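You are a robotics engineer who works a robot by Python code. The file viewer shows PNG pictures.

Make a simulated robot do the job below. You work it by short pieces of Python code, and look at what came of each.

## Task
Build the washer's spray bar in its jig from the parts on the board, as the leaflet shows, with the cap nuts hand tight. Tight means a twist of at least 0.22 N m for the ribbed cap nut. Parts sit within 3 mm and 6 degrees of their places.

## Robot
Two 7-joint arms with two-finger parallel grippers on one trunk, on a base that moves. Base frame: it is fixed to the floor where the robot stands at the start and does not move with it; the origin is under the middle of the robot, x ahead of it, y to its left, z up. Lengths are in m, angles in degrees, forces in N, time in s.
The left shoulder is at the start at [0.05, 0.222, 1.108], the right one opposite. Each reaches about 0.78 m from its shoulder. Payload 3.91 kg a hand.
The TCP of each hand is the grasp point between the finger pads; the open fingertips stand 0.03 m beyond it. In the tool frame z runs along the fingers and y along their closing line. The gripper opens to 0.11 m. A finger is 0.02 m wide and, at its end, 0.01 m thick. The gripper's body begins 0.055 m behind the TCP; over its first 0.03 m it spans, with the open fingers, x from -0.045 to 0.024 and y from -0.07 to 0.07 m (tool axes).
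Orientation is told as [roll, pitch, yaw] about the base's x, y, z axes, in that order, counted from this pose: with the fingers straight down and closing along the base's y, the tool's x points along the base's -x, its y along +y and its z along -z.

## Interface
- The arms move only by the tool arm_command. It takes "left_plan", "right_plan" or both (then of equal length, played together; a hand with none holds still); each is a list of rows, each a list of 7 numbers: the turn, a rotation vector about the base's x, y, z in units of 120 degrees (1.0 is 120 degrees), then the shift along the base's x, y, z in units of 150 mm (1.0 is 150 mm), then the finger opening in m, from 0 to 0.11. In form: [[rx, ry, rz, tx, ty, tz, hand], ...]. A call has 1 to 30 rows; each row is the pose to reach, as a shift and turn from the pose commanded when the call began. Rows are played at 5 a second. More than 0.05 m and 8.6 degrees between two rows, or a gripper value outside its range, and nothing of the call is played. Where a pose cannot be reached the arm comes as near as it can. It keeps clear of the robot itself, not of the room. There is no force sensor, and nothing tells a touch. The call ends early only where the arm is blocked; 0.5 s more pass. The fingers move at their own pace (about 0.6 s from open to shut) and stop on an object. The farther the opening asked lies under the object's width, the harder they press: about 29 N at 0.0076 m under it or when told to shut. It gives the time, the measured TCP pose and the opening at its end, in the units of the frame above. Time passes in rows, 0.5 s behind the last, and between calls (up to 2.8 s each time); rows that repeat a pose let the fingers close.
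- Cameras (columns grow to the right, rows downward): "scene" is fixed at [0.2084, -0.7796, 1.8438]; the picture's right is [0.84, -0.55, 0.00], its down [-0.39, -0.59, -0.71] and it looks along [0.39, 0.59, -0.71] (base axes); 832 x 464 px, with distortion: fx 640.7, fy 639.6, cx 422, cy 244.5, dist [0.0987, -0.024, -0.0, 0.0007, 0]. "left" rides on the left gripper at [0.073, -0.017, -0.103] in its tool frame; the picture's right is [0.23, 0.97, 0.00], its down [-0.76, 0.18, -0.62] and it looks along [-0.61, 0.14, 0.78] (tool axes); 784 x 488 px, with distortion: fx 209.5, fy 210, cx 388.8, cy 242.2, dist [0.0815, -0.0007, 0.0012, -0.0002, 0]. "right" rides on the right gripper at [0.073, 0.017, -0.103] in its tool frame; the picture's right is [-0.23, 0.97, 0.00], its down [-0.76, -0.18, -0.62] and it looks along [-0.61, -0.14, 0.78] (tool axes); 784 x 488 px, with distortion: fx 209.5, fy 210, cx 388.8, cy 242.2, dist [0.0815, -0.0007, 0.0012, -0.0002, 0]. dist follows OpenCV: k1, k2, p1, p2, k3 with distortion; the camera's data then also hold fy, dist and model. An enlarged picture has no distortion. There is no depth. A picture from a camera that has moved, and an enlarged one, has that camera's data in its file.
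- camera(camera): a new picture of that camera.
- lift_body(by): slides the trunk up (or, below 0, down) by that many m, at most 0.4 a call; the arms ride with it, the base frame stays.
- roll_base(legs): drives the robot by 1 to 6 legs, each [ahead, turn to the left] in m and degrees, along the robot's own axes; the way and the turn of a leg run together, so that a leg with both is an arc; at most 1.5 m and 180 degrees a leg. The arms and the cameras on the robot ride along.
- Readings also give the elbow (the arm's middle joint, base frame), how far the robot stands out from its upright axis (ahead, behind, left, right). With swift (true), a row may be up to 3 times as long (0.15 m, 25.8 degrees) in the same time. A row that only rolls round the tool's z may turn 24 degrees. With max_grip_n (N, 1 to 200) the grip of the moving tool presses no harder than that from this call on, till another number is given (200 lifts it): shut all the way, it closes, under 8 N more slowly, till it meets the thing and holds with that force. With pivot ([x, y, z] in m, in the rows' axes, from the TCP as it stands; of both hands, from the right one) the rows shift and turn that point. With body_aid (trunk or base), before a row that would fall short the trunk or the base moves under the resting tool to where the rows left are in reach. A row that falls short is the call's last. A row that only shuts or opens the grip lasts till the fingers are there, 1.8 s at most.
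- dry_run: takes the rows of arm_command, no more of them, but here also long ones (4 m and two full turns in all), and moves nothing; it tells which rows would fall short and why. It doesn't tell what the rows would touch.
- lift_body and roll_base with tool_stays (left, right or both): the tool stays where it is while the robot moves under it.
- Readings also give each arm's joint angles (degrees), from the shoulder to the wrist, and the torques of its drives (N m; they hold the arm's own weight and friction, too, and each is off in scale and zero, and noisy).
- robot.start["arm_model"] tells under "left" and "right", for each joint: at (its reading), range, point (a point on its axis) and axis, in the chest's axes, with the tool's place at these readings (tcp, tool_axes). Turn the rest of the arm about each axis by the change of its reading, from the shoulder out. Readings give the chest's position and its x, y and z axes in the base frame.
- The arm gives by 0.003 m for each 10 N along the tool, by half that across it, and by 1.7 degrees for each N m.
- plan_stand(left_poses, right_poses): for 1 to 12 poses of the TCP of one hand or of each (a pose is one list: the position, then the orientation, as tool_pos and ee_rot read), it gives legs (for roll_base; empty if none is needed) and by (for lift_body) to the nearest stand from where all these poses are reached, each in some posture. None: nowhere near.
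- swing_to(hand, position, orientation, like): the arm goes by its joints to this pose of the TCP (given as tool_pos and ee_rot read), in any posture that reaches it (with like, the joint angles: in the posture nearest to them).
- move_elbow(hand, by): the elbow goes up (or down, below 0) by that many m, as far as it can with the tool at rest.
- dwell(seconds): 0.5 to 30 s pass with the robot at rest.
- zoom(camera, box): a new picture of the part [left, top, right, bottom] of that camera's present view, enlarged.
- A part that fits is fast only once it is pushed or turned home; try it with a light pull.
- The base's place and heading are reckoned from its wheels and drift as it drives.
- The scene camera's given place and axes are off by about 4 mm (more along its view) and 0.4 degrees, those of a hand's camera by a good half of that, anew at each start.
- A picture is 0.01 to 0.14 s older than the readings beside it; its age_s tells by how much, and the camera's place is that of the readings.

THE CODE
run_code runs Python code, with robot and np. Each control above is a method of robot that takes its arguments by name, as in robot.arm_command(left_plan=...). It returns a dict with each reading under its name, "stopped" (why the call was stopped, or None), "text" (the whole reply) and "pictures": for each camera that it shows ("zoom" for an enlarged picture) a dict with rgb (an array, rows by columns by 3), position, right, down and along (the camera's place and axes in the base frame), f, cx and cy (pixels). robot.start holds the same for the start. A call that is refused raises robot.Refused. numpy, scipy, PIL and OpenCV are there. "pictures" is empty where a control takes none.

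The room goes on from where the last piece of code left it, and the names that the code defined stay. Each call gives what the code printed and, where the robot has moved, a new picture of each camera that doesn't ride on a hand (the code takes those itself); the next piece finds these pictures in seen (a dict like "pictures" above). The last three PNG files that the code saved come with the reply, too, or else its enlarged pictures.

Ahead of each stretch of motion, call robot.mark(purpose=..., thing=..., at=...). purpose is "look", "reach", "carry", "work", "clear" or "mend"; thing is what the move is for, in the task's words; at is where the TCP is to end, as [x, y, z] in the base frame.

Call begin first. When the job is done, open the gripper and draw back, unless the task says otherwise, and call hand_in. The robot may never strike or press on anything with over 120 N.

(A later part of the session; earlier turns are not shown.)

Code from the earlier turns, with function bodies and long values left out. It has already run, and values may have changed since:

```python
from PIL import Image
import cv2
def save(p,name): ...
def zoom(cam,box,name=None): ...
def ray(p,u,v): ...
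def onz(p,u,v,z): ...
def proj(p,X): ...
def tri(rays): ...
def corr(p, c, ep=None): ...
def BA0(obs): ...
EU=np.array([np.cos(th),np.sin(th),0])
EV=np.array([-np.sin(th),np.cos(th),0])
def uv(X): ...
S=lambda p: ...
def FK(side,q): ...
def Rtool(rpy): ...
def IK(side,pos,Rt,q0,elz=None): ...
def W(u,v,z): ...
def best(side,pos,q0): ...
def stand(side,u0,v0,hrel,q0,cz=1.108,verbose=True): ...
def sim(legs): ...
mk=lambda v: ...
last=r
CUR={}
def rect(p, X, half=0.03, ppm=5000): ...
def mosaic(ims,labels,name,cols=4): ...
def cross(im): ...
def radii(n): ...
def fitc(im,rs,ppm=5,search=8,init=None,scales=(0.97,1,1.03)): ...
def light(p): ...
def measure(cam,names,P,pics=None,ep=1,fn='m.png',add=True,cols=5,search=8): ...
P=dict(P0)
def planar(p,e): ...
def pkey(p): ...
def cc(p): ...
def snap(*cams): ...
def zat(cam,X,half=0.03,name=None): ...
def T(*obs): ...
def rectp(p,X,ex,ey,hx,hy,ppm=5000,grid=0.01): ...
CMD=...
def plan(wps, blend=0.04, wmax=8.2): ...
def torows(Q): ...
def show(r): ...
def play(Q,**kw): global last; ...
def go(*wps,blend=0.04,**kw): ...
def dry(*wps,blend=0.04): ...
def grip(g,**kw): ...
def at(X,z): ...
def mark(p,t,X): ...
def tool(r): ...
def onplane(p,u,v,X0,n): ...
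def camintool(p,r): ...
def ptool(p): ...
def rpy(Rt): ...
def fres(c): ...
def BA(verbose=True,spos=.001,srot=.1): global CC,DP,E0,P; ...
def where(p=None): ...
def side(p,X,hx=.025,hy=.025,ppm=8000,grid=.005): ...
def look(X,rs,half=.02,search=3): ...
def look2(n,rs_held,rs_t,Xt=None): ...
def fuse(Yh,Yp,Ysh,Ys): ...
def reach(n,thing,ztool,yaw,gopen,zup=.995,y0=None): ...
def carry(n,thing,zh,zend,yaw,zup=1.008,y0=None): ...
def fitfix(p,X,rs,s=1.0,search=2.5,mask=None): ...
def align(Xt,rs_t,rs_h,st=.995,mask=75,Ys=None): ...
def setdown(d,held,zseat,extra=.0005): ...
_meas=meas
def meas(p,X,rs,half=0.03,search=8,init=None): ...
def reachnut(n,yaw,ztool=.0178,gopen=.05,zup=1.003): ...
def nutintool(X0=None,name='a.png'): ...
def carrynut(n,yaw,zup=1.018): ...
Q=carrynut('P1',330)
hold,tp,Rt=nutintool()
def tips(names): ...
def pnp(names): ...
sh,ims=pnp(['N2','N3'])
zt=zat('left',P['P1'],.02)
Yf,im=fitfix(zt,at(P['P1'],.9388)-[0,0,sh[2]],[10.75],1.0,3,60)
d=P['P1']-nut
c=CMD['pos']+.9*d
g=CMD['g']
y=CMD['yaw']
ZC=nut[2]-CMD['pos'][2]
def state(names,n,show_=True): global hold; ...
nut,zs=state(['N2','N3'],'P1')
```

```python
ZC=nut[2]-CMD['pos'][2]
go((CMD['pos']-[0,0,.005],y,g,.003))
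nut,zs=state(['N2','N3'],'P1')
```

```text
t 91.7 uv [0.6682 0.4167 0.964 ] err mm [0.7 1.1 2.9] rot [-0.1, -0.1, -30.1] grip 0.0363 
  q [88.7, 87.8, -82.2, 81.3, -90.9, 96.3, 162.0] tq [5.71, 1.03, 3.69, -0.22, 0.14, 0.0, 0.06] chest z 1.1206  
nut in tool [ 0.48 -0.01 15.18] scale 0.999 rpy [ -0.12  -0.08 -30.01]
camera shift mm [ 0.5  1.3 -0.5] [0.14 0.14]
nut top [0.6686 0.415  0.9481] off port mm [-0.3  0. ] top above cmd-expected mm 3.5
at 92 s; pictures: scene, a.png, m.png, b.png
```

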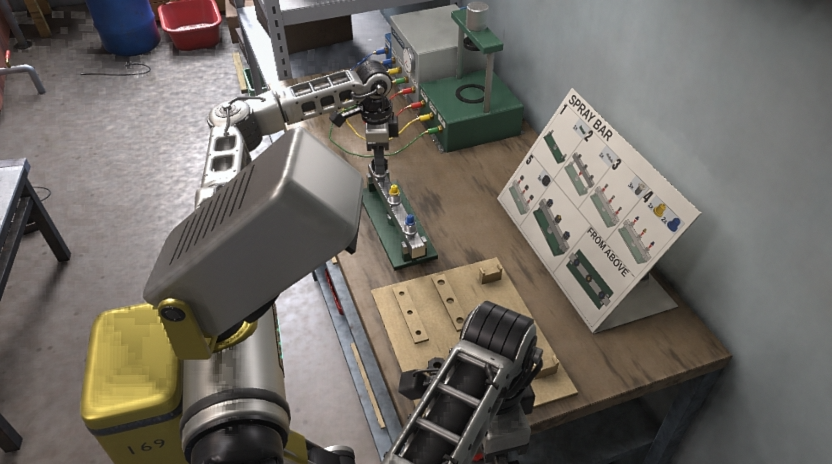

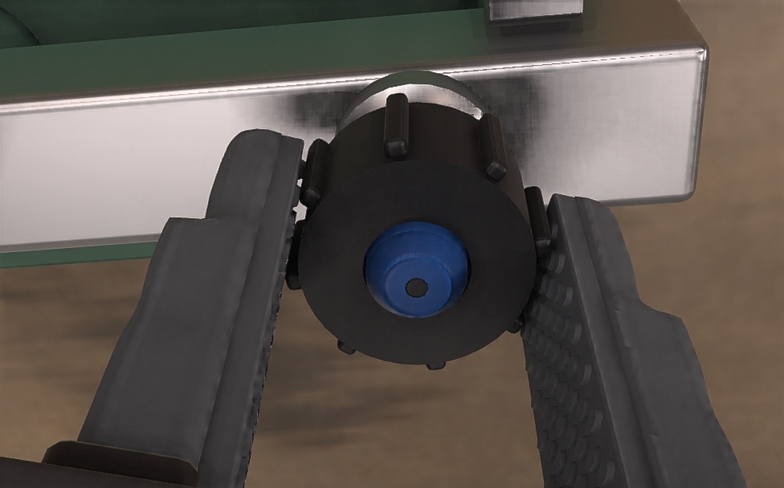

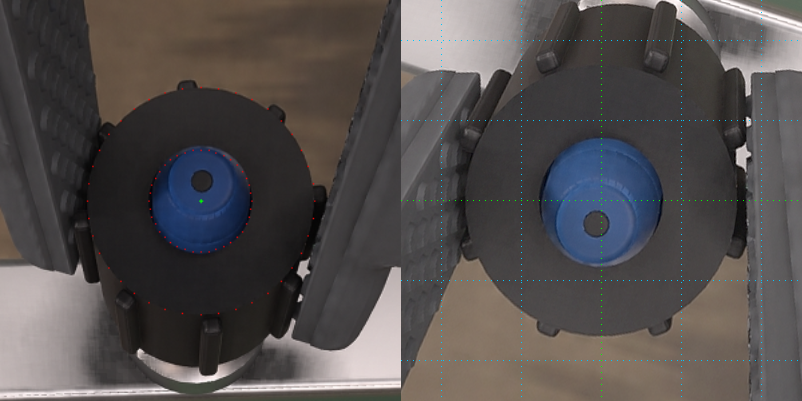

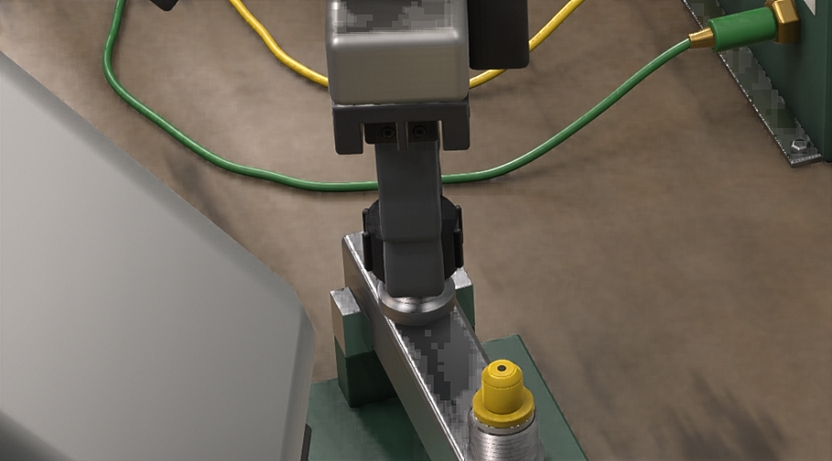

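```python
def turn(deg,dz=0.0,step=16.,**kw):
    y0=CMD['yaw'];h=np.array([hold[0],hold[1],0]);ax=CMD['pos']+Rtool([0,0,y0])@h
    N=max(1,int(np.ceil(abs(deg)/step)));Q=[]
    for k in range(1,N+1):
        y=y0-deg*k/N;Q.append(np.r_[ax-Rtool([0,0,y])@h-[0,0,dz*k/N],y,CMD['g']])
    return play(np.array(Q),**kw)
def quick(n):
    snap('left');tp,Rt=ptool(CUR['left']);X=tp+Rt@hold;z=zat('left',X,.028,'a.png')
    Y,px,s,im=meas(z,X,radii('n'),search=3);o=cc(z)['position'];Y=o+(Y-o)*1.001/s;h=Rt.T@(Y-tp)
    Xt=tp+Rt@(h-[0,0,.008]);Yt,px,s2,im2=_meas(z,Xt,[1.6,4.3],.02,4);d=Rt.T@(Yt-o);oo=Rt.T@(o-tp)
    k=((h[:2]-oo[:2])@d[:2])/(d[:2]@d[:2]);T_=oo+k*d
    print('nut in tool',np.round(h*1000,2),'nozzle stands out %.1f mm'%((h[2]-T_[2])*1000),'cam z',round(tp[2],4),'yaw read',last['left_ee_rot'][2],'cmd',round((CMD['yaw']+180)%360-180,1))
    Image.fromarray(rectp(z,Y,-Rt[:,1],Rt[:,0],.025,.025,8000,grid=.01)).save('m.png');return h
quick('P1')
mark('work','cap nut',CMD['pos'])
try: turn(90,0.0)
except robot.Refused as e:
    print('refused',e);turn(90,0.0,8.4)
quick('P1')
```

```text
nut in tool [ 0.6   0.01 15.09] nozzle stands out 4.8 mm cam z 0.9638 yaw read -30.1 cmd -30.0
t 93.5 uv [0.6669 0.415  0.963 ] err mm [ 0.1 -0.3  1.9] rot [-0.1, -0.1, -120.2] grip 0.0363 
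  q [84.4, 87.7, -77.9, 81.3, -91.2, 96.5, 72.0] tq [6.45, 2.77, 4.18, -1.04, -0.15, -0.17, -0.11] chest z 1.1205  
nut in tool [ 0.5   0.05 15.25] nozzle stands out 6.4 mm cam z 0.9624 yaw read -120.2 cmd -120.0
at 93 s; pictures: scene, a.png, m.png
```

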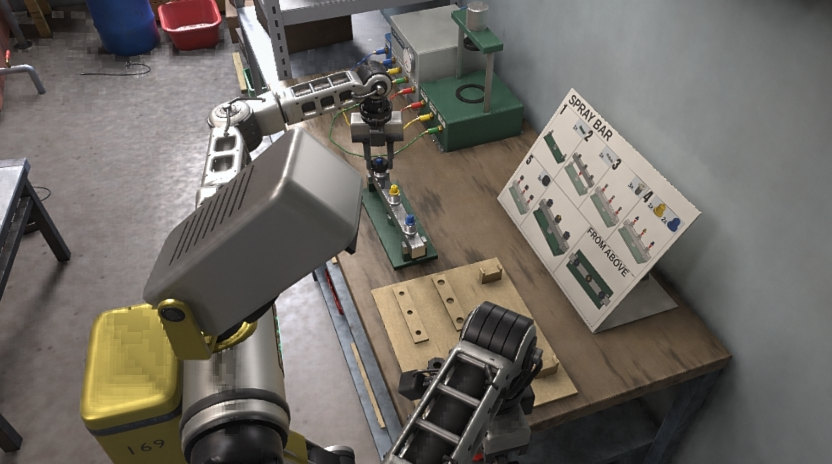

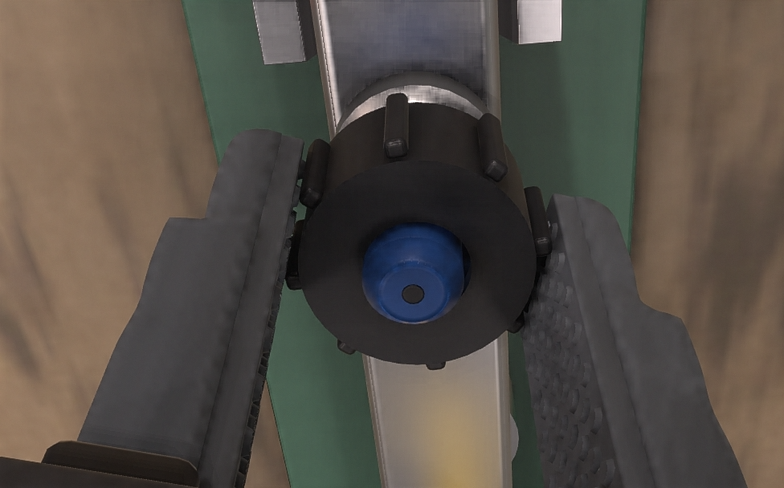

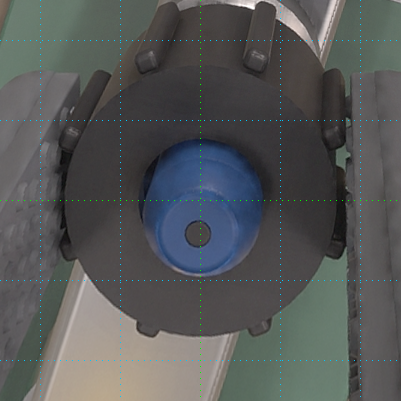

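```python
turn(100,0.0008);quick('P1')
```

```text
t 95.2 uv [0.6669 0.4157 0.9636] err mm [ 0.3 -0.3  3.3] rot [-0.2, 0.1, 140.0] grip 0.0363 
  q [80.0, 87.9, -73.5, 81.4, -91.3, 96.4, -28.0] tq [5.88, 3.05, 3.82, -1.12, -0.18, -0.08, -0.12] chest z 1.1205  
nut in tool [ 0.47  0.06 15.33] nozzle stands out 7.5 mm cam z 0.9627 yaw read 140.0 cmd 140.0
at 95 s; pictures: scene, a.png, m.png
```

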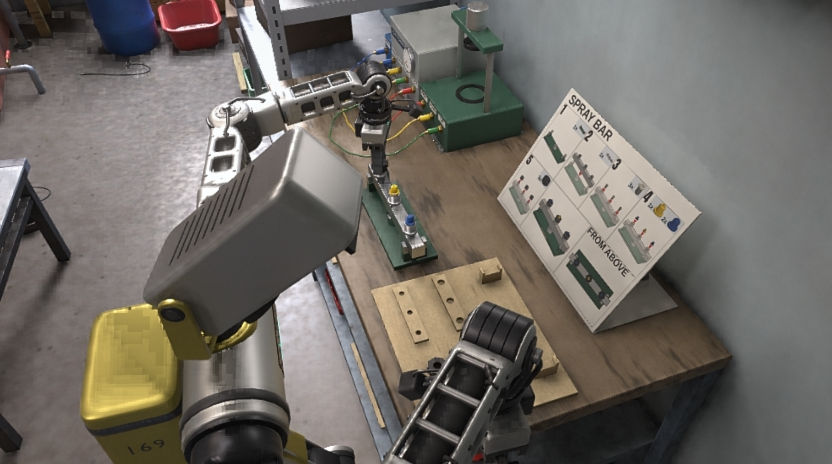

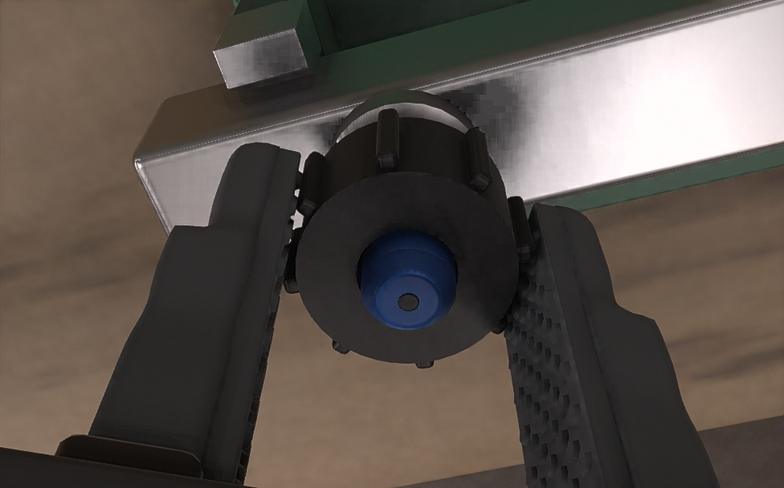

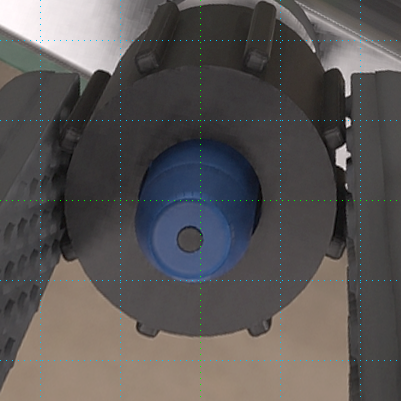

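```python
for k in range(3):
    turn(46,0.0003);quick('P1')
    if last['left_joint torques'][6]<-.25 or last['left_grip_width']>.0368: break
print(last['left_elbow'])
```

```text
t 96.2 uv [0.667  0.4159 0.9634] err mm [ 0.2 -0.3  3.4] rot [-0.2, 0.2, 94.0] grip 0.0363 
  q [78.1, 87.9, -71.5, 81.3, -91.3, 96.3, -74.2] tq [6.01, 4.4, 3.26, -1.23, -0.16, 0.22, -0.11] chest z 1.1205  
nut in tool [ 0.34  0.04 15.5 ] nozzle stands out 7.5 mm cam z 0.9619 yaw read 94.0 cmd 94.0
t 97.4 uv [0.6673 0.416  0.9631] err mm [ 0.1 -0.2  3.4] rot [-0.3, 0.0, 47.8] grip 0.0363 
  q [76.3, 87.9, -69.6, 81.2, -91.3, 96.3, -120.3] tq [5.4, 4.67, 3.68, -1.56, -0.23, 0.16, -0.07] chest z 1.1202  
nut in tool [ 0.35 -0.01 15.51] nozzle stands out 7.0 mm cam z 0.9629 yaw read 47.8 cmd 48.0
t 98.5 uv [0.6672 0.4172 0.9626] err mm [-0.2  1.3  3.2] rot [-0.3, 0.0, 1.7] grip 0.0363 
  q [74.6, 87.6, -67.8, 81.0, -91.5, 96.7, -166.4] tq [6.9, 6.42, 3.98, -0.97, -0.22, 0.22, -0.09] chest z 1.1202  
nut in tool [ 0.45 -0.02 15.31] nozzle stands out 6.8 mm cam z 0.9614 yaw read 1.7 cmd 2.0
[0.4639, 0.2848, 1.1203]
at 98 s; pictures: scene, a.png, m.png
```

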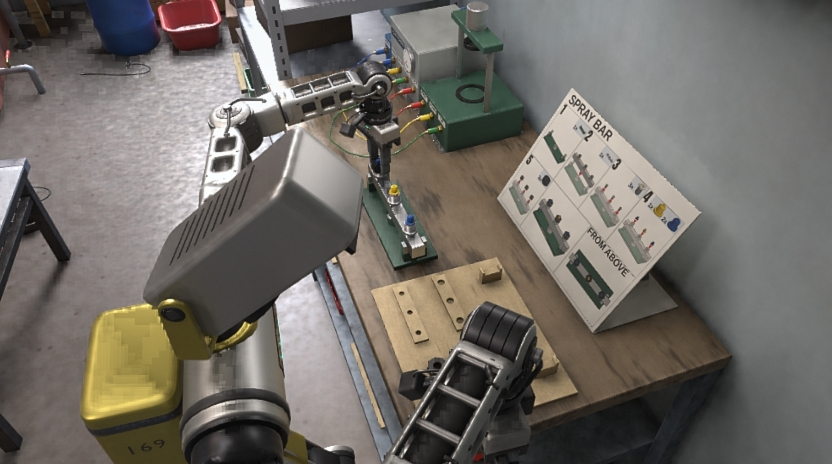

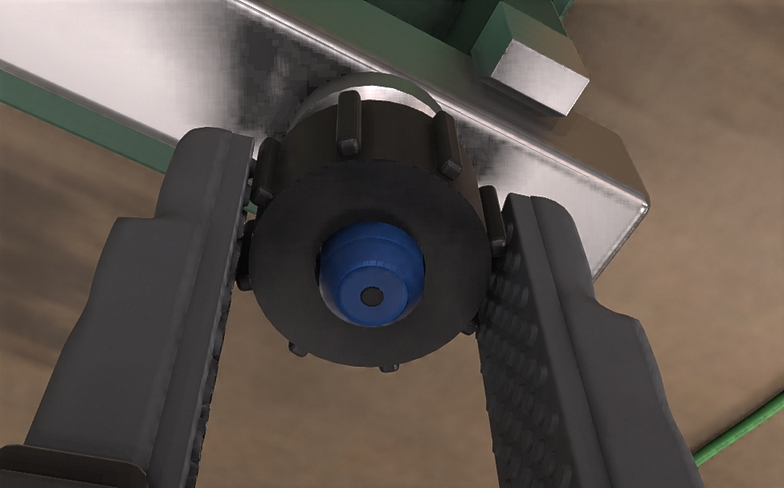

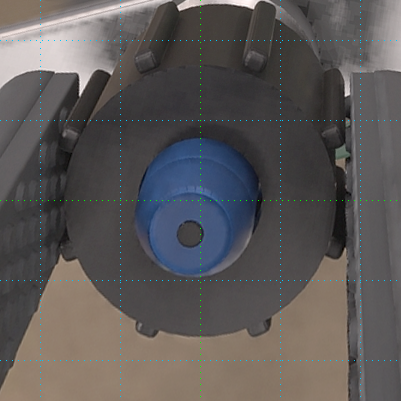

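```python
nut,zs=state(['N2','N3'],'P1')
press=nut[2]-CMD['pos'][2]-ZC
def rewind(deg,up,gopen=.049):
    y0=CMD['yaw'];h=np.array([hold[0],hold[1],0]);ax=CMD['pos']+Rtool([0,0,y0])@h
    play(np.array([np.r_[CMD['pos']+[0,0,up],y0,gopen]]))
    assert last['left_grip_width']>.045
    N=int(np.ceil(deg/22.6));p0=CMD['pos'].copy();ax[2]=p0[2]
    play(np.array([np.r_[p0+(ax-p0)*k/N,y0+deg*k/N,gopen] for k in range(1,N+1)]))
rewind(315,press)
h,tp,Rt=nutintool()
```

```text
nut in tool [ 0.49 -0.03 15.27] scale 1.000 rpy [-0.18  0.1   1.9 ]
Traceback (most recent call last):
  File "code69", line 2, in <module>
    nut,zs=state(['N2','N3'],'P1')
           ~~~~~^^^^^^^^^^^^^^^^^^
  File "code64", line 6, in state
    hold,tp,Rt=nutintool();sh,ims=pnp(names);nut=tp+sh+Rt@hold
                                  ~~~^^^^^^^
  File "code63", line 10, in pnp
    z=zat('left',P[n],.015);Y,px,s,im=_meas(z,P[n],[1.6,4.3],.02,3);ims.append(im);o,d=ray(cc(z),*px);rays.append((P[n],d))
  File "code17", line 75, in zat
    z=robot.zoom(camera=cam,box=[int(round(b)) for b in box])['pictures']['zoom']; z['cam']=cam
      ~~~~~~~~~~^^^^^^^^^^^^^^^^^^^^^^^^^^^^^^^^^^^^^^^^^^^^^
Refused: -124 is not a number from 0 to 784
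at 98 s; pictures: a.png, m.png
```

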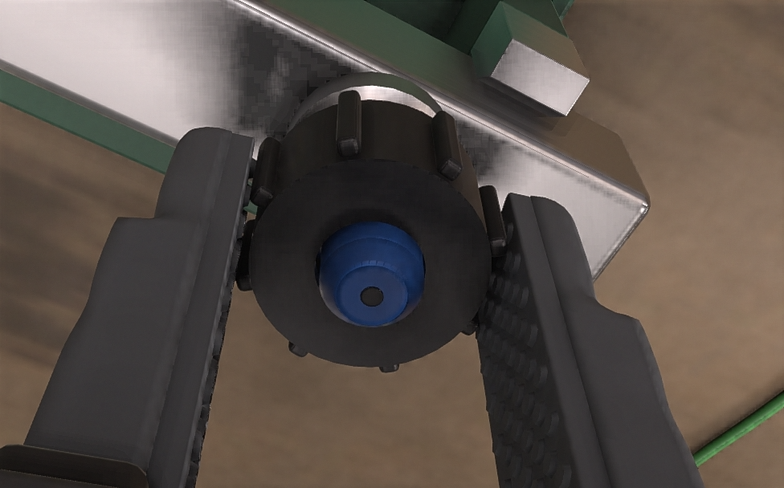

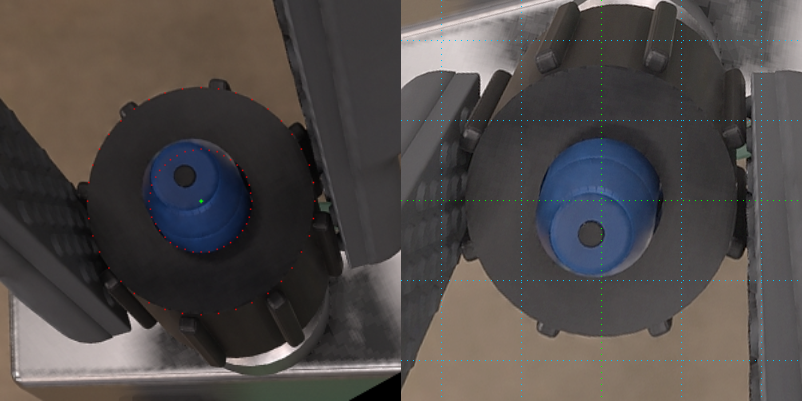

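```python
def rewind(deg,up,gopen=.049):
    y0=CMD['yaw'];h=np.array([hold[0],hold[1],0]);ax=CMD['pos']+Rtool([0,0,y0])@h
    play(np.array([np.r_[CMD['pos']+[0,0,up],y0,gopen]]))
    assert last['left_grip_width']>.045
    N=int(np.ceil(deg/22.6));p0=CMD['pos'].copy();ax[2]=p0[2]
    play(np.array([np.r_[p0+(ax-p0)*k/N,y0+deg*k/N,gopen] for k in range(1,N+1)]))
rewind(315,.0025)
nut,zs=state(['N2','N3'],'P1')
```

```text
t 99.2 uv [0.667  0.4179 0.961 ] err mm [-0.4  2.  -0.9] rot [-0.3, 0.0, 1.7] grip 0.0484 
  q [74.6, 87.7, -67.8, 81.0, -91.5, 96.7, -166.5] tq [9.12, 5.15, 4.87, -0.37, 0.18, -0.01, 0.02] chest z 1.1205  
t 102.6 uv [0.6671 0.4175 0.9619] err mm [0.1 1.8 0. ] rot [-0.2, -0.1, -43.0] grip 0.0484 
  q [63.9, 87.6, -56.7, 81.3, -92.0, 97.1, 148.9] tq [9.33, 6.59, 5.13, -0.31, 0.19, 0.11, -0.04] chest z 1.1205  
nut in tool [-1.05 -0.22 15.11] scale 1.002 rpy [ -0.21  -0.   -42.87]
camera shift mm [ 4.4 -7.3 -4.5] [1.31 1.31]
nut top [0.6724 0.4067 0.9422] off port mm [ 3.5 -8.3] top above cmd-expected mm -3.2
at 103 s; pictures: scene, a.png, m.png, b.png
```

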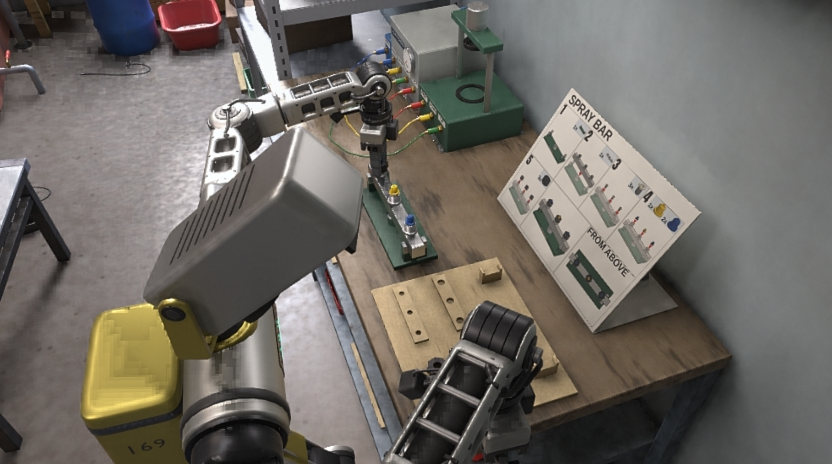

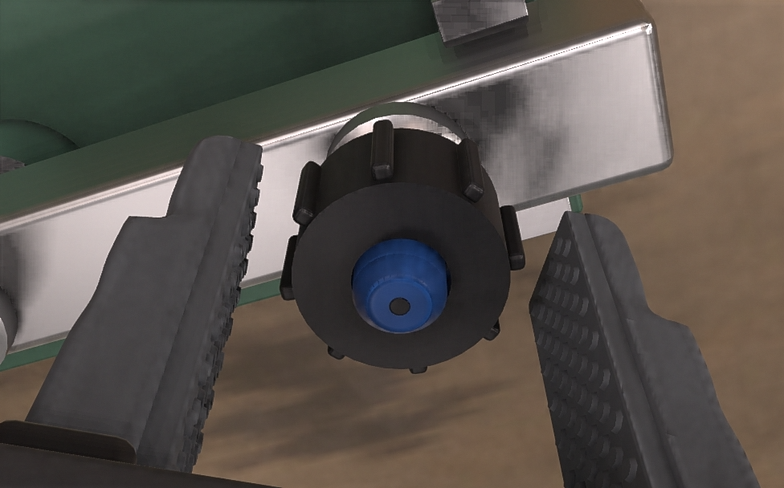

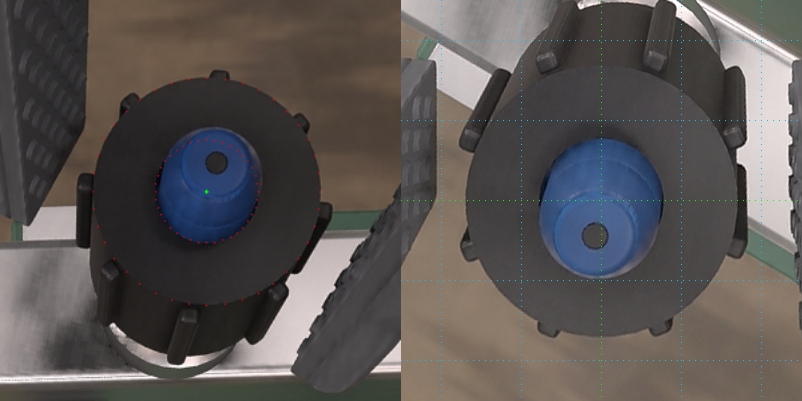

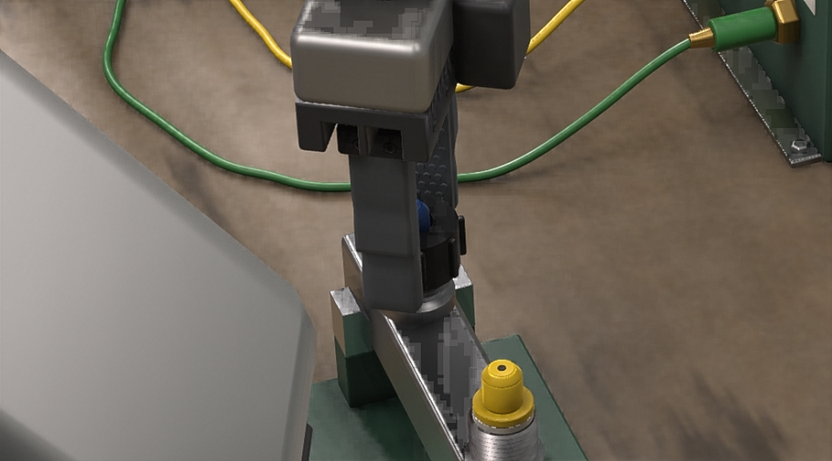

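```python
def regrip(h):
    global hold
    c=CMD['pos']+0.8*(Rtool([0,0,CMD['yaw']])@np.array([h[0],h[1],0]))
    play(np.array([np.r_[c,CMD['yaw'],.025]]))
    hold=quick('')
regrip(hold)
TOT=328
for k in range(5):
    turn(63,0.00035+(.0007 if k==0 else 0));TOT+=63;print('TOT',TOT);quick('P1')
    if last['left_joint torques'][6]<-.25 or last['left_grip_width']>.0368: break
```

```text
t 103.5 uv [0.6679 0.4162 0.9621] err mm [0.2 1.1 0.2] rot [-0.2, 0.0, -43.0] grip 0.0365 
  q [64.0, 87.4, -56.6, 81.2, -92.1, 97.2, 149.1] tq [8.59, 7.73, 4.95, 0.06, 0.06, -0.03, -0.03] chest z 1.1205  
nut in tool [ 0.14 -0.03 15.07] nozzle stands out 6.7 mm cam z 0.9623 yaw read -43.0 cmd -43.0
t 104.7 uv [0.6677 0.4161 0.9618] err mm [0.2 1.  1. ] rot [-0.1, -0.1, -106.2] grip 0.0365 
  q [62.3, 87.3, -54.8, 81.3, -92.3, 97.3, 85.8] tq [7.27, 7.13, 4.5, -0.47, 0.1, 0.0, -0.03] chest z 1.1205  
TOT 391
nut in tool [ 0.1   0.09 15.18] nozzle stands out 7.6 mm cam z 0.9608 yaw read -106.2 cmd -106.0
t 105.9 uv [0.668  0.4162 0.9617] err mm [0.6 1.  1.2] rot [-0.1, -0.2, -169.3] grip 0.0365 
  q [60.6, 87.4, -53.2, 81.4, -92.4, 97.3, 22.9] tq [7.16, 7.61, 4.54, -0.13, 0.17, 0.11, -0.02] chest z 1.1205  
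TOT 454
nut in tool [ 0.2   0.06 15.02] nozzle stands out 8.8 mm cam z 0.9611 yaw read -169.3 cmd -169.0
t 107.2 uv [0.6679 0.4164 0.9614] err mm [0.5 1.2 1.3] rot [-0.2, -0.1, 127.9] grip 0.0365 
  q [59.0, 87.5, -51.7, 81.7, -92.6, 97.1, -39.9] tq [8.34, 8.32, 5.26, -0.55, 0.2, 0.13, -0.09] chest z 1.1205  
TOT 517
nut in tool [ 0.16  0.04 15.09] nozzle stands out 9.3 mm cam z 0.9612 yaw read 127.9 cmd 128.0
t 108.4 uv [0.6673 0.4162 0.9592] err mm [-0.3  0.8 -0.6] rot [-0.2, -0.1, 64.8] grip 0.0365 
  q [57.5, 87.4, -50.2, 81.5, -92.5, 96.9, -103.2] tq [6.68, 7.64, 4.02, 0.01, 0.18, 0.07, -0.1] chest z 1.1206  
TOT 580
nut in tool [ 0.05  0.02 15.26] nozzle stands out 9.0 mm cam z 0.9593 yaw read 64.8 cmd 65.0
t 109.7 uv [0.6675 0.416  0.9588] err mm [-0.1  0.8 -0.6] rot [-0.1, -0.2, 2.1] grip 0.0365 
  q [56.2, 87.3, -48.8, 81.4, -92.6, 97.0, -166.0] tq [7.48, 7.77, 4.27, -0.33, 0.18, 0.18, -0.02] chest z 1.1205  
TOT 643
nut in tool [ 0.22  0.04 15.  ] nozzle stands out 8.7 mm cam z 0.9585 yaw read 2.1 cmd 2.0
at 110 s; pictures: scene, a.png, m.png
```

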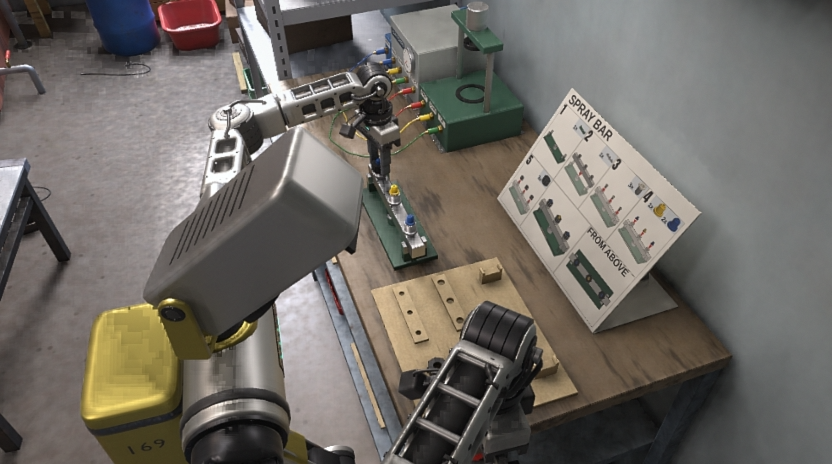

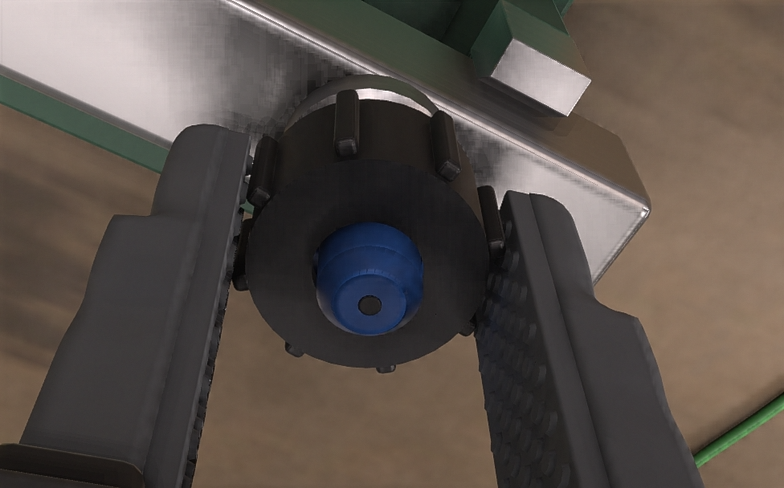

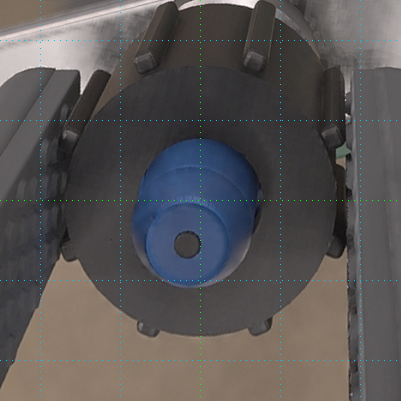

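```python
rewind(315,.0008)
h,tp,Rt=nutintool();hold=h;regrip(h)
for k,a in enumerate([126,63,63,63]):
    turn(a,a/360*.002+(.0005 if k==0 else 0));TOT+=a;print('TOT',TOT);quick('P1')
    if last['left_joint torques'][6]<-.22 or last['left_grip_width']>.0369: break
```

```text
t 110.2 uv [0.6671 0.4167 0.9582] err mm [-0.5  1.4 -2. ] rot [0.0, -0.2, 1.7] grip 0.0487 
  q [56.0, 87.6, -48.9, 81.7, -92.4, 96.8, -166.1] tq [9.13, 10.04, 5.05, 0.0, 0.12, 0.02, 0.05] chest z 1.1205  
t 113.7 uv [0.6675 0.4172 0.9607] err mm [0.  2.  0.5] rot [-0.1, 0.0, -43.0] grip 0.0487 
  q [49.8, 86.8, -41.6, 81.0, -93.5, 97.9, 148.7] tq [9.06, 10.54, 4.77, -0.26, 0.07, -0.01, 0.03] chest z 1.1205  
nut in tool [-1.01 -1.39 15.29] scale 0.999 rpy [ -0.06   0.18 -42.89]
t 114.4 uv [0.6684 0.4174 0.9612] err mm [0.7 3.5 1. ] rot [-0.1, 0.0, -43.0] grip 0.0369 
  q [49.7, 87.0, -41.6, 81.5, -93.2, 97.8, 149.1] tq [8.83, 10.02, 5.05, -0.09, 0.21, 0.24, -0.02] chest z 1.1205  
nut in tool [-0.5   0.03 15.13] nozzle stands out 8.6 mm cam z 0.9591 yaw read -43.0 cmd -43.0
t 116.4 uv [0.6693 0.4165 0.9596] err mm [0.7 2.6 0.6] rot [-0.1, 0.0, -169.2] grip 0.0364 
  q [48.1, 86.5, -39.8, 81.3, -93.7, 97.9, 22.9] tq [8.17, 8.74, 4.41, -0.12, 0.41, -0.44, -0.1] chest z 1.1205  
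TOT 769
nut in tool [-0.51  0.03 15.  ] nozzle stands out 10.6 mm cam z 0.9588 yaw read -169.2 cmd -169.0
t 117.6 uv [0.669  0.4161 0.9592] err mm [0.5 2.8 0.5] rot [-0.2, 0.1, 127.8] grip 0.0364 
  q [47.2, 86.8, -39.2, 81.7, -93.3, 97.6, -40.0] tq [7.68, 9.28, 4.2, 0.65, 0.51, -0.09, -0.1] chest z 1.1205  
TOT 832
nut in tool [-0.53  0.02 15.09] nozzle stands out 10.9 mm cam z 0.9584 yaw read 127.8 cmd 128.0
t 118.8 uv [0.6674 0.4136 0.9593] err mm [-0.7  0.5  1. ] rot [0.0, 0.1, 64.8] grip 0.0364 
  q [46.5, 86.7, -38.4, 81.7, -93.4, 97.7, -102.9] tq [8.01, 9.82, 4.64, 0.77, 0.57, 0.15, -0.13] chest z 1.1205  
TOT 895
nut in tool [-0.62  0.01 15.19] nozzle stands out 10.7 mm cam z 0.9569 yaw read 64.8 cmd 65.0
t 120.0 uv [0.6671 0.4139 0.9589] err mm [-0.6  0.4  0.9] rot [0.2, 0.2, 1.9] grip 0.0364 
  q [45.9, 86.7, -37.8, 81.6, -93.6, 97.8, -165.9] tq [8.51, 11.18, 5.26, 0.37, 0.21, -0.03, -0.02] chest z 1.1205  
TOT 958
nut in tool [-0.53  0.06 15.02] nozzle stands out 10.3 mm cam z 0.9584 yaw read 1.9 cmd 2.0
at 120 s; pictures: scene, a.png, m.png
```

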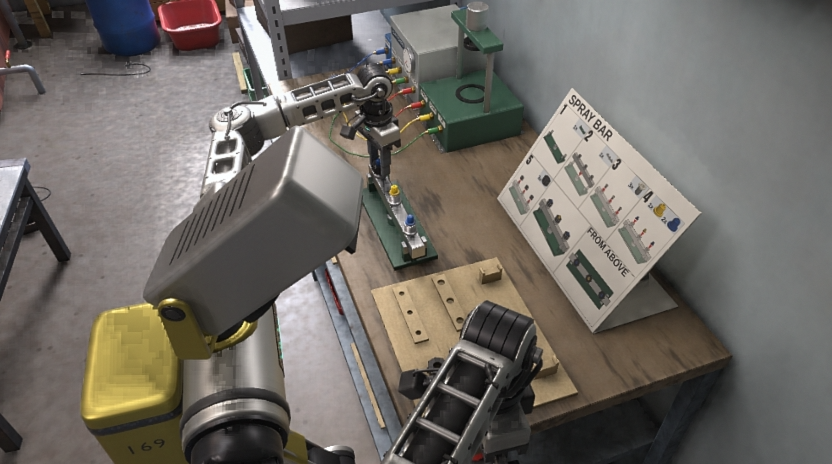

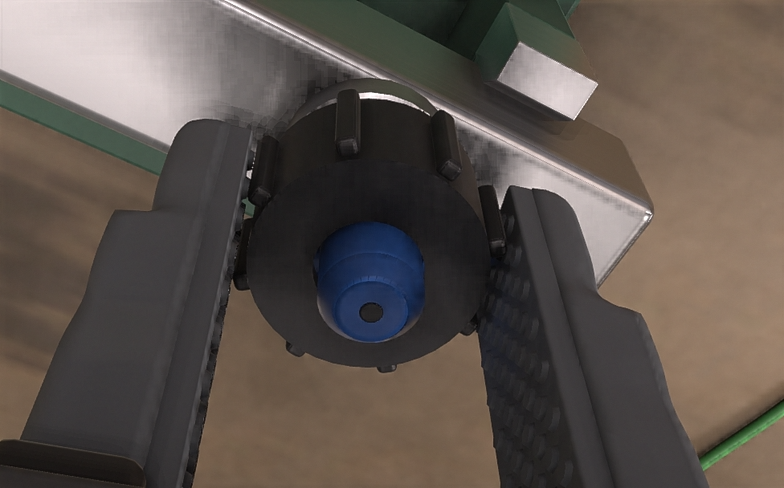

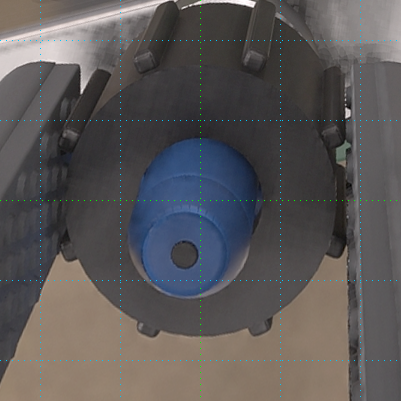

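```python
rewind(270,.0008)
h,tp,Rt=nutintool();hold=h;regrip(h)
for k,a in enumerate([64,32,32,32,32,32,32]):
    turn(a,a/360*.002+(.0005 if k==0 else 0));TOT+=a;print('TOT',TOT);quick('P1')
    if last['left_joint torques'][6]<-.2 or last['left_grip_width']>.0369: break
```

```text
t 120.6 uv [0.6682 0.414  0.9587] err mm [ 0.5  0.6 -0.1] rot [0.2, 0.2, 1.9] grip 0.0484 
  q [46.1, 86.4, -37.6, 81.5, -93.8, 98.2, -165.9] tq [8.88, 11.18, 4.8, -0.56, 0.13, 0.03, 0.06] chest z 1.1205  
t 123.5 uv [0.6667 0.4149 0.9602] err mm [-1.4  1.3  1.4] rot [-0.1, 0.1, -88.2] grip 0.0484 
  q [42.3, 86.4, -33.5, 81.9, -94.0, 98.4, 104.3] tq [8.73, 12.25, 4.91, -0.2, 0.14, -0.02, 0.02] chest z 1.1205  
nut in tool [ 0.83  0.54 16.68] scale 0.988 rpy [  0.02   0.13 -88.  ]
t 124.4 uv [0.6677 0.414  0.9594] err mm [-0.7 -0.4  0.6] rot [-0.2, 0.1, -88.1] grip 0.0369 
  q [42.1, 86.4, -33.5, 81.8, -93.9, 98.2, 104.3] tq [8.93, 11.72, 5.04, -0.29, -0.01, 0.11, 0.03] chest z 1.1205  
nut in tool [ 0.85  0.09 15.65] nozzle stands out 10.6 mm cam z 0.9587 yaw read -88.1 cmd -88.0
t 125.6 uv [0.667  0.4146 0.9585] err mm [-0.5 -0.1  0.6] rot [0.0, 0.0, -152.1] grip 0.0369 
  q [41.5, 86.6, -33.2, 81.8, -93.8, 98.0, 40.1] tq [9.46, 12.33, 5.13, -1.0, -0.18, 0.05, -0.12] chest z 1.1205  
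TOT 1022
nut in tool [ 0.94  0.03 15.57] nozzle stands out 11.3 mm cam z 0.9571 yaw read -152.1 cmd -152.0
t 126.4 uv [0.6667 0.4163 0.9584] err mm [-0.6  1.1  0.7] rot [0.0, 0.0, 175.9] grip 0.0369 
  q [41.4, 86.5, -33.0, 81.6, -93.8, 98.0, 7.9] tq [7.62, 11.68, 4.24, -0.9, -0.21, -0.21, -0.14] chest z 1.1205  
TOT 1054
nut in tool [ 0.82  0.09 15.76] nozzle stands out 11.6 mm cam z 0.9581 yaw read 175.9 cmd 176.0
t 127.3 uv [0.6658 0.4156 0.9581] err mm [-1.7 -0.   0.6] rot [0.0, -0.1, 144.3] grip 0.0369 
  q [41.2, 86.5, -32.8, 81.5, -93.9, 98.1, -23.7] tq [7.98, 12.39, 4.94, 0.08, 0.02, 0.0, -0.28] chest z 1.1205  
TOT 1086
nut in tool [ 0.86  0.02 15.62] nozzle stands out 11.7 mm cam z 0.9571 yaw read 144.3 cmd 144.0
at 127 s; pictures: scene, a.png, m.png
```

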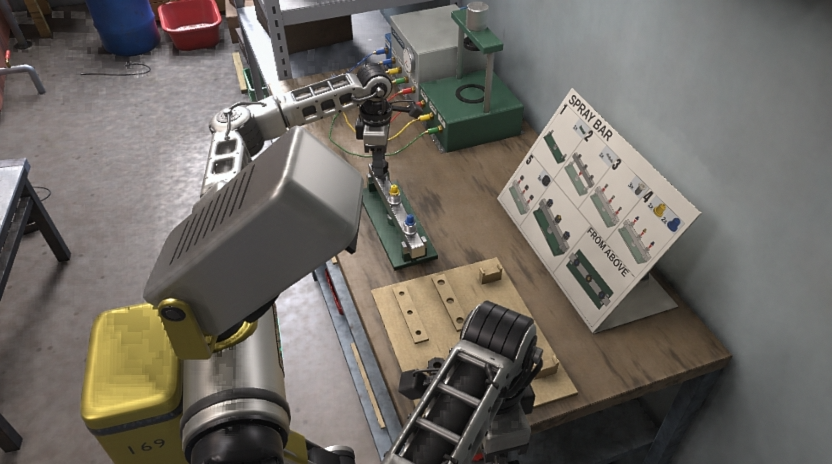

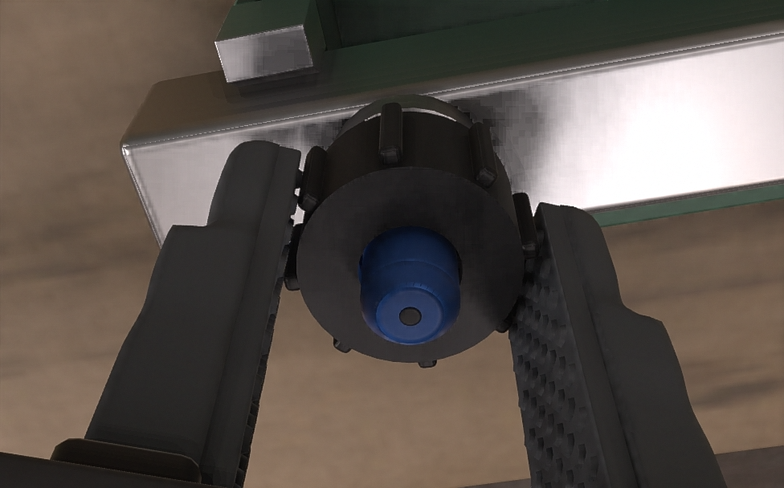

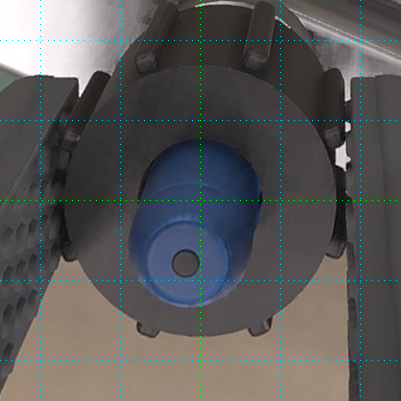

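```python
turn(8,0);TOT+=8;print('TOT',TOT);quick('P1')
```

```text
t 127.9 uv [0.6658 0.4157 0.9581] err mm [-1.7 -0.   0.6] rot [-0.1, 0.0, 136.3] grip 0.0369 
  q [41.2, 86.5, -32.7, 81.5, -94.0, 98.1, -31.8] tq [8.19, 11.86, 5.21, -0.28, 0.16, 0.09, -0.39] chest z 1.1205  
TOT 1094
nut in tool [ 0.97  0.09 15.57] nozzle stands out 11.9 mm cam z 0.9581 yaw read 136.3 cmd 136.0
at 128 s; pictures: scene, a.png, m.png
```

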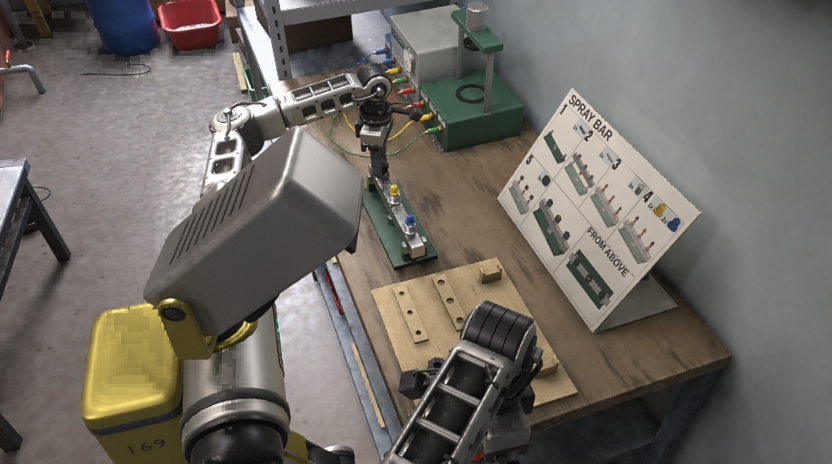

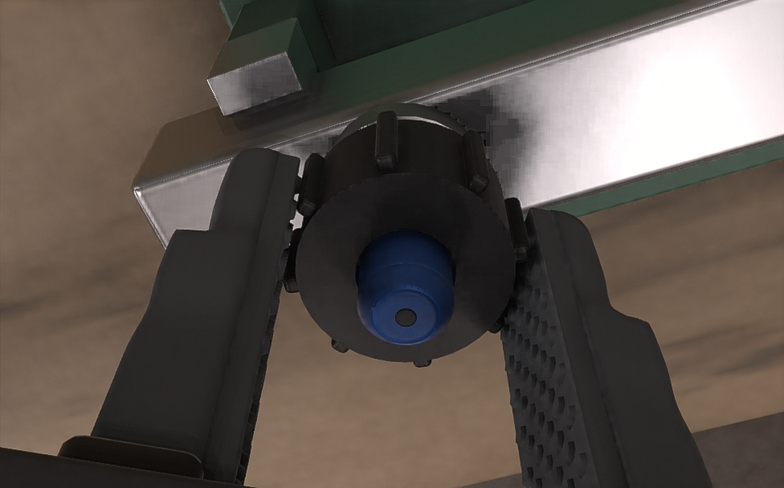

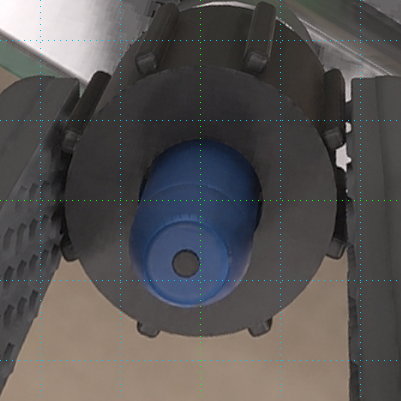

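```python
turn(6,0);TOT+=6;print('TOT',TOT);quick('P1')
print(last['left_elbow'])
```

```text
t 128.5 uv [0.6658 0.4158 0.9581] err mm [-1.8  0.   0.6] rot [0.0, 0.1, 130.5] grip 0.0369 
  q [41.2, 86.5, -32.7, 81.5, -94.0, 98.1, -37.7] tq [8.37, 12.23, 4.68, -0.03, 0.1, -0.06, -0.37] chest z 1.1205  
TOT 1100
nut in tool [ 1.04  0.04 15.56] nozzle stands out 11.8 mm cam z 0.9574 yaw read 130.5 cmd 130.0
[0.4644, 0.2861, 1.1107]
at 128 s; pictures: scene, a.png, m.png
```

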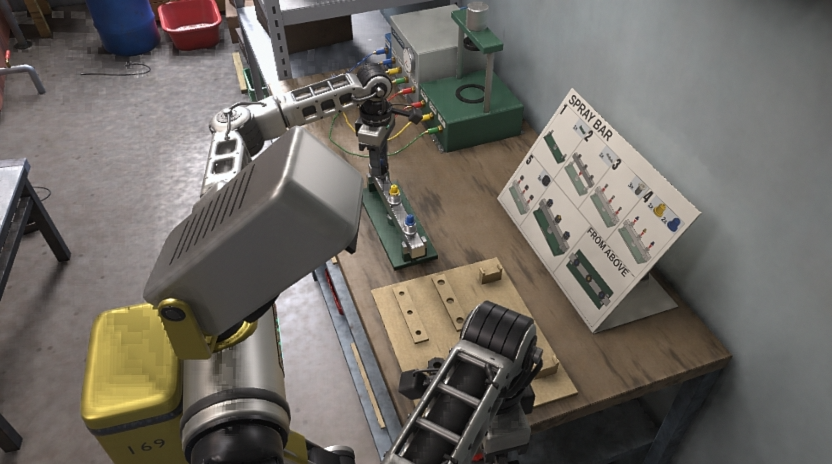

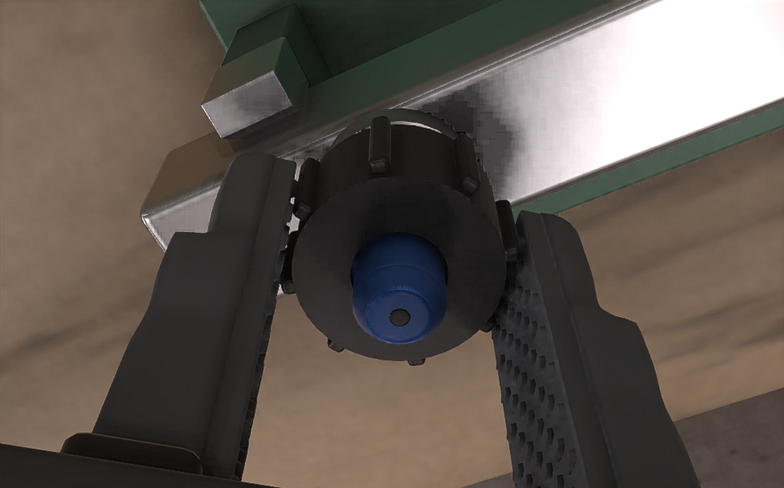

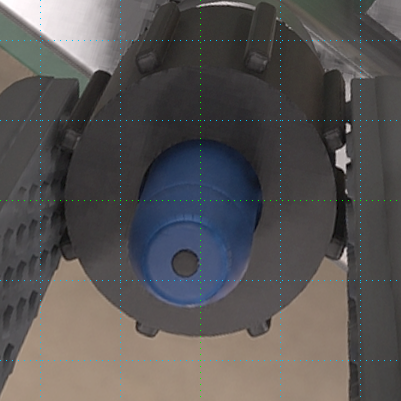

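```python
turn(9,0);TOT+=9;print('TOT',TOT);quick('P1')
```

```text
t 129.0 uv [0.6659 0.416  0.958 ] err mm [-1.8  0.2  0.5] rot [-0.1, -0.1, 121.5] grip 0.0369 
  q [41.1, 86.5, -32.6, 81.4, -94.0, 98.1, -46.7] tq [8.24, 11.73, 5.21, 0.14, 0.16, -0.06, -0.41] chest z 1.1205  
TOT 1109
nut in tool [ 1.08  0.04 15.56] nozzle stands out 11.9 mm cam z 0.9583 yaw read 121.5 cmd 121.0
at 129 s; pictures: scene, a.png, m.png
```

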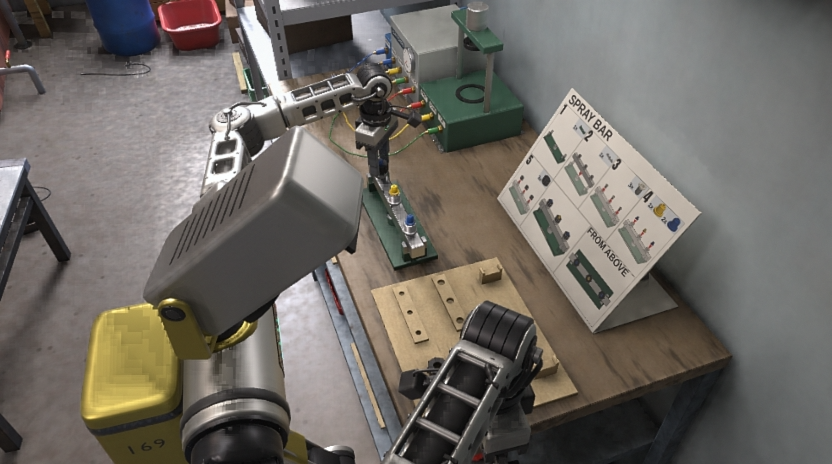

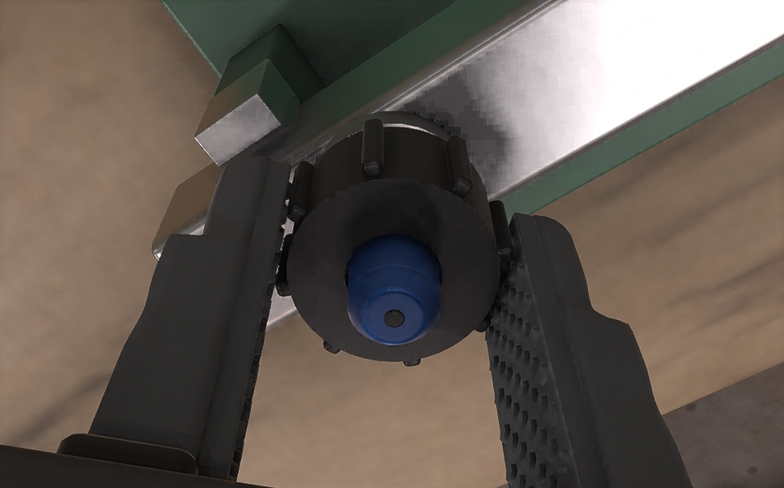

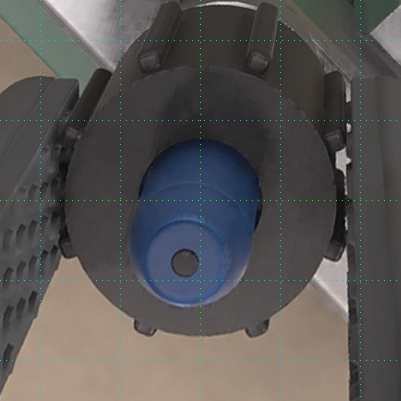

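```python
mark('clear','cap nut',at(CMD['pos'],1.01))
play(np.array([np.r_[CMD['pos']+[0,0,.0005],CMD['yaw']+.4,.05]]));assert last['left_grip_width']>.045
snap('left');z=zat('left',P['P1']+[0,0,.01],.028,'c.png')
OFFm=0.0005*EU+0.0002*EV
g=at(P['nB'],P['nB'][2]+.0165)-OFFm;y0=CMD['yaw']
w=[(at(CMD['pos'],1.012),y0,.05,.035),(at(g,1.012),190,.05,.045),(at(g,.975),194,.05,.035)]
Q=plan(w,.04);print(len(Q),robot.dry_run(left_plan=torows(Q))['text'])
mark('reach','cap nut',g)
play(Q);print('elbow',uv(np.array(last['left_elbow'])))
```

```text
t 129.5 uv [0.6682 0.4173 0.9588] err mm [0.5 1.5 0.8] rot [0.0, 0.1, 121.3] grip 0.0506 
  q [41.3, 86.1, -32.5, 81.3, -94.3, 98.3, -46.8] tq [9.21, 11.98, 4.78, -0.15, 0.12, 0.0, -0.06] chest z 1.1205  
16 every row is in reach
t 133.2 uv [ 0.7093 -0.1148  0.9739] err mm [-1.5  1.8 -1.1] rot [0.0, 0.2, -166.3] grip 0.0506 
  q [92.4, 20.6, -84.9, 91.2, -87.9, 96.0, 103.1] tq [18.0, 1.27, 5.02, -0.58, 0.02, -0.06, 0.03] chest z 1.1209  
elbow [0.6148 0.1543 1.1341]
at 133 s; pictures: scene, c.png
```

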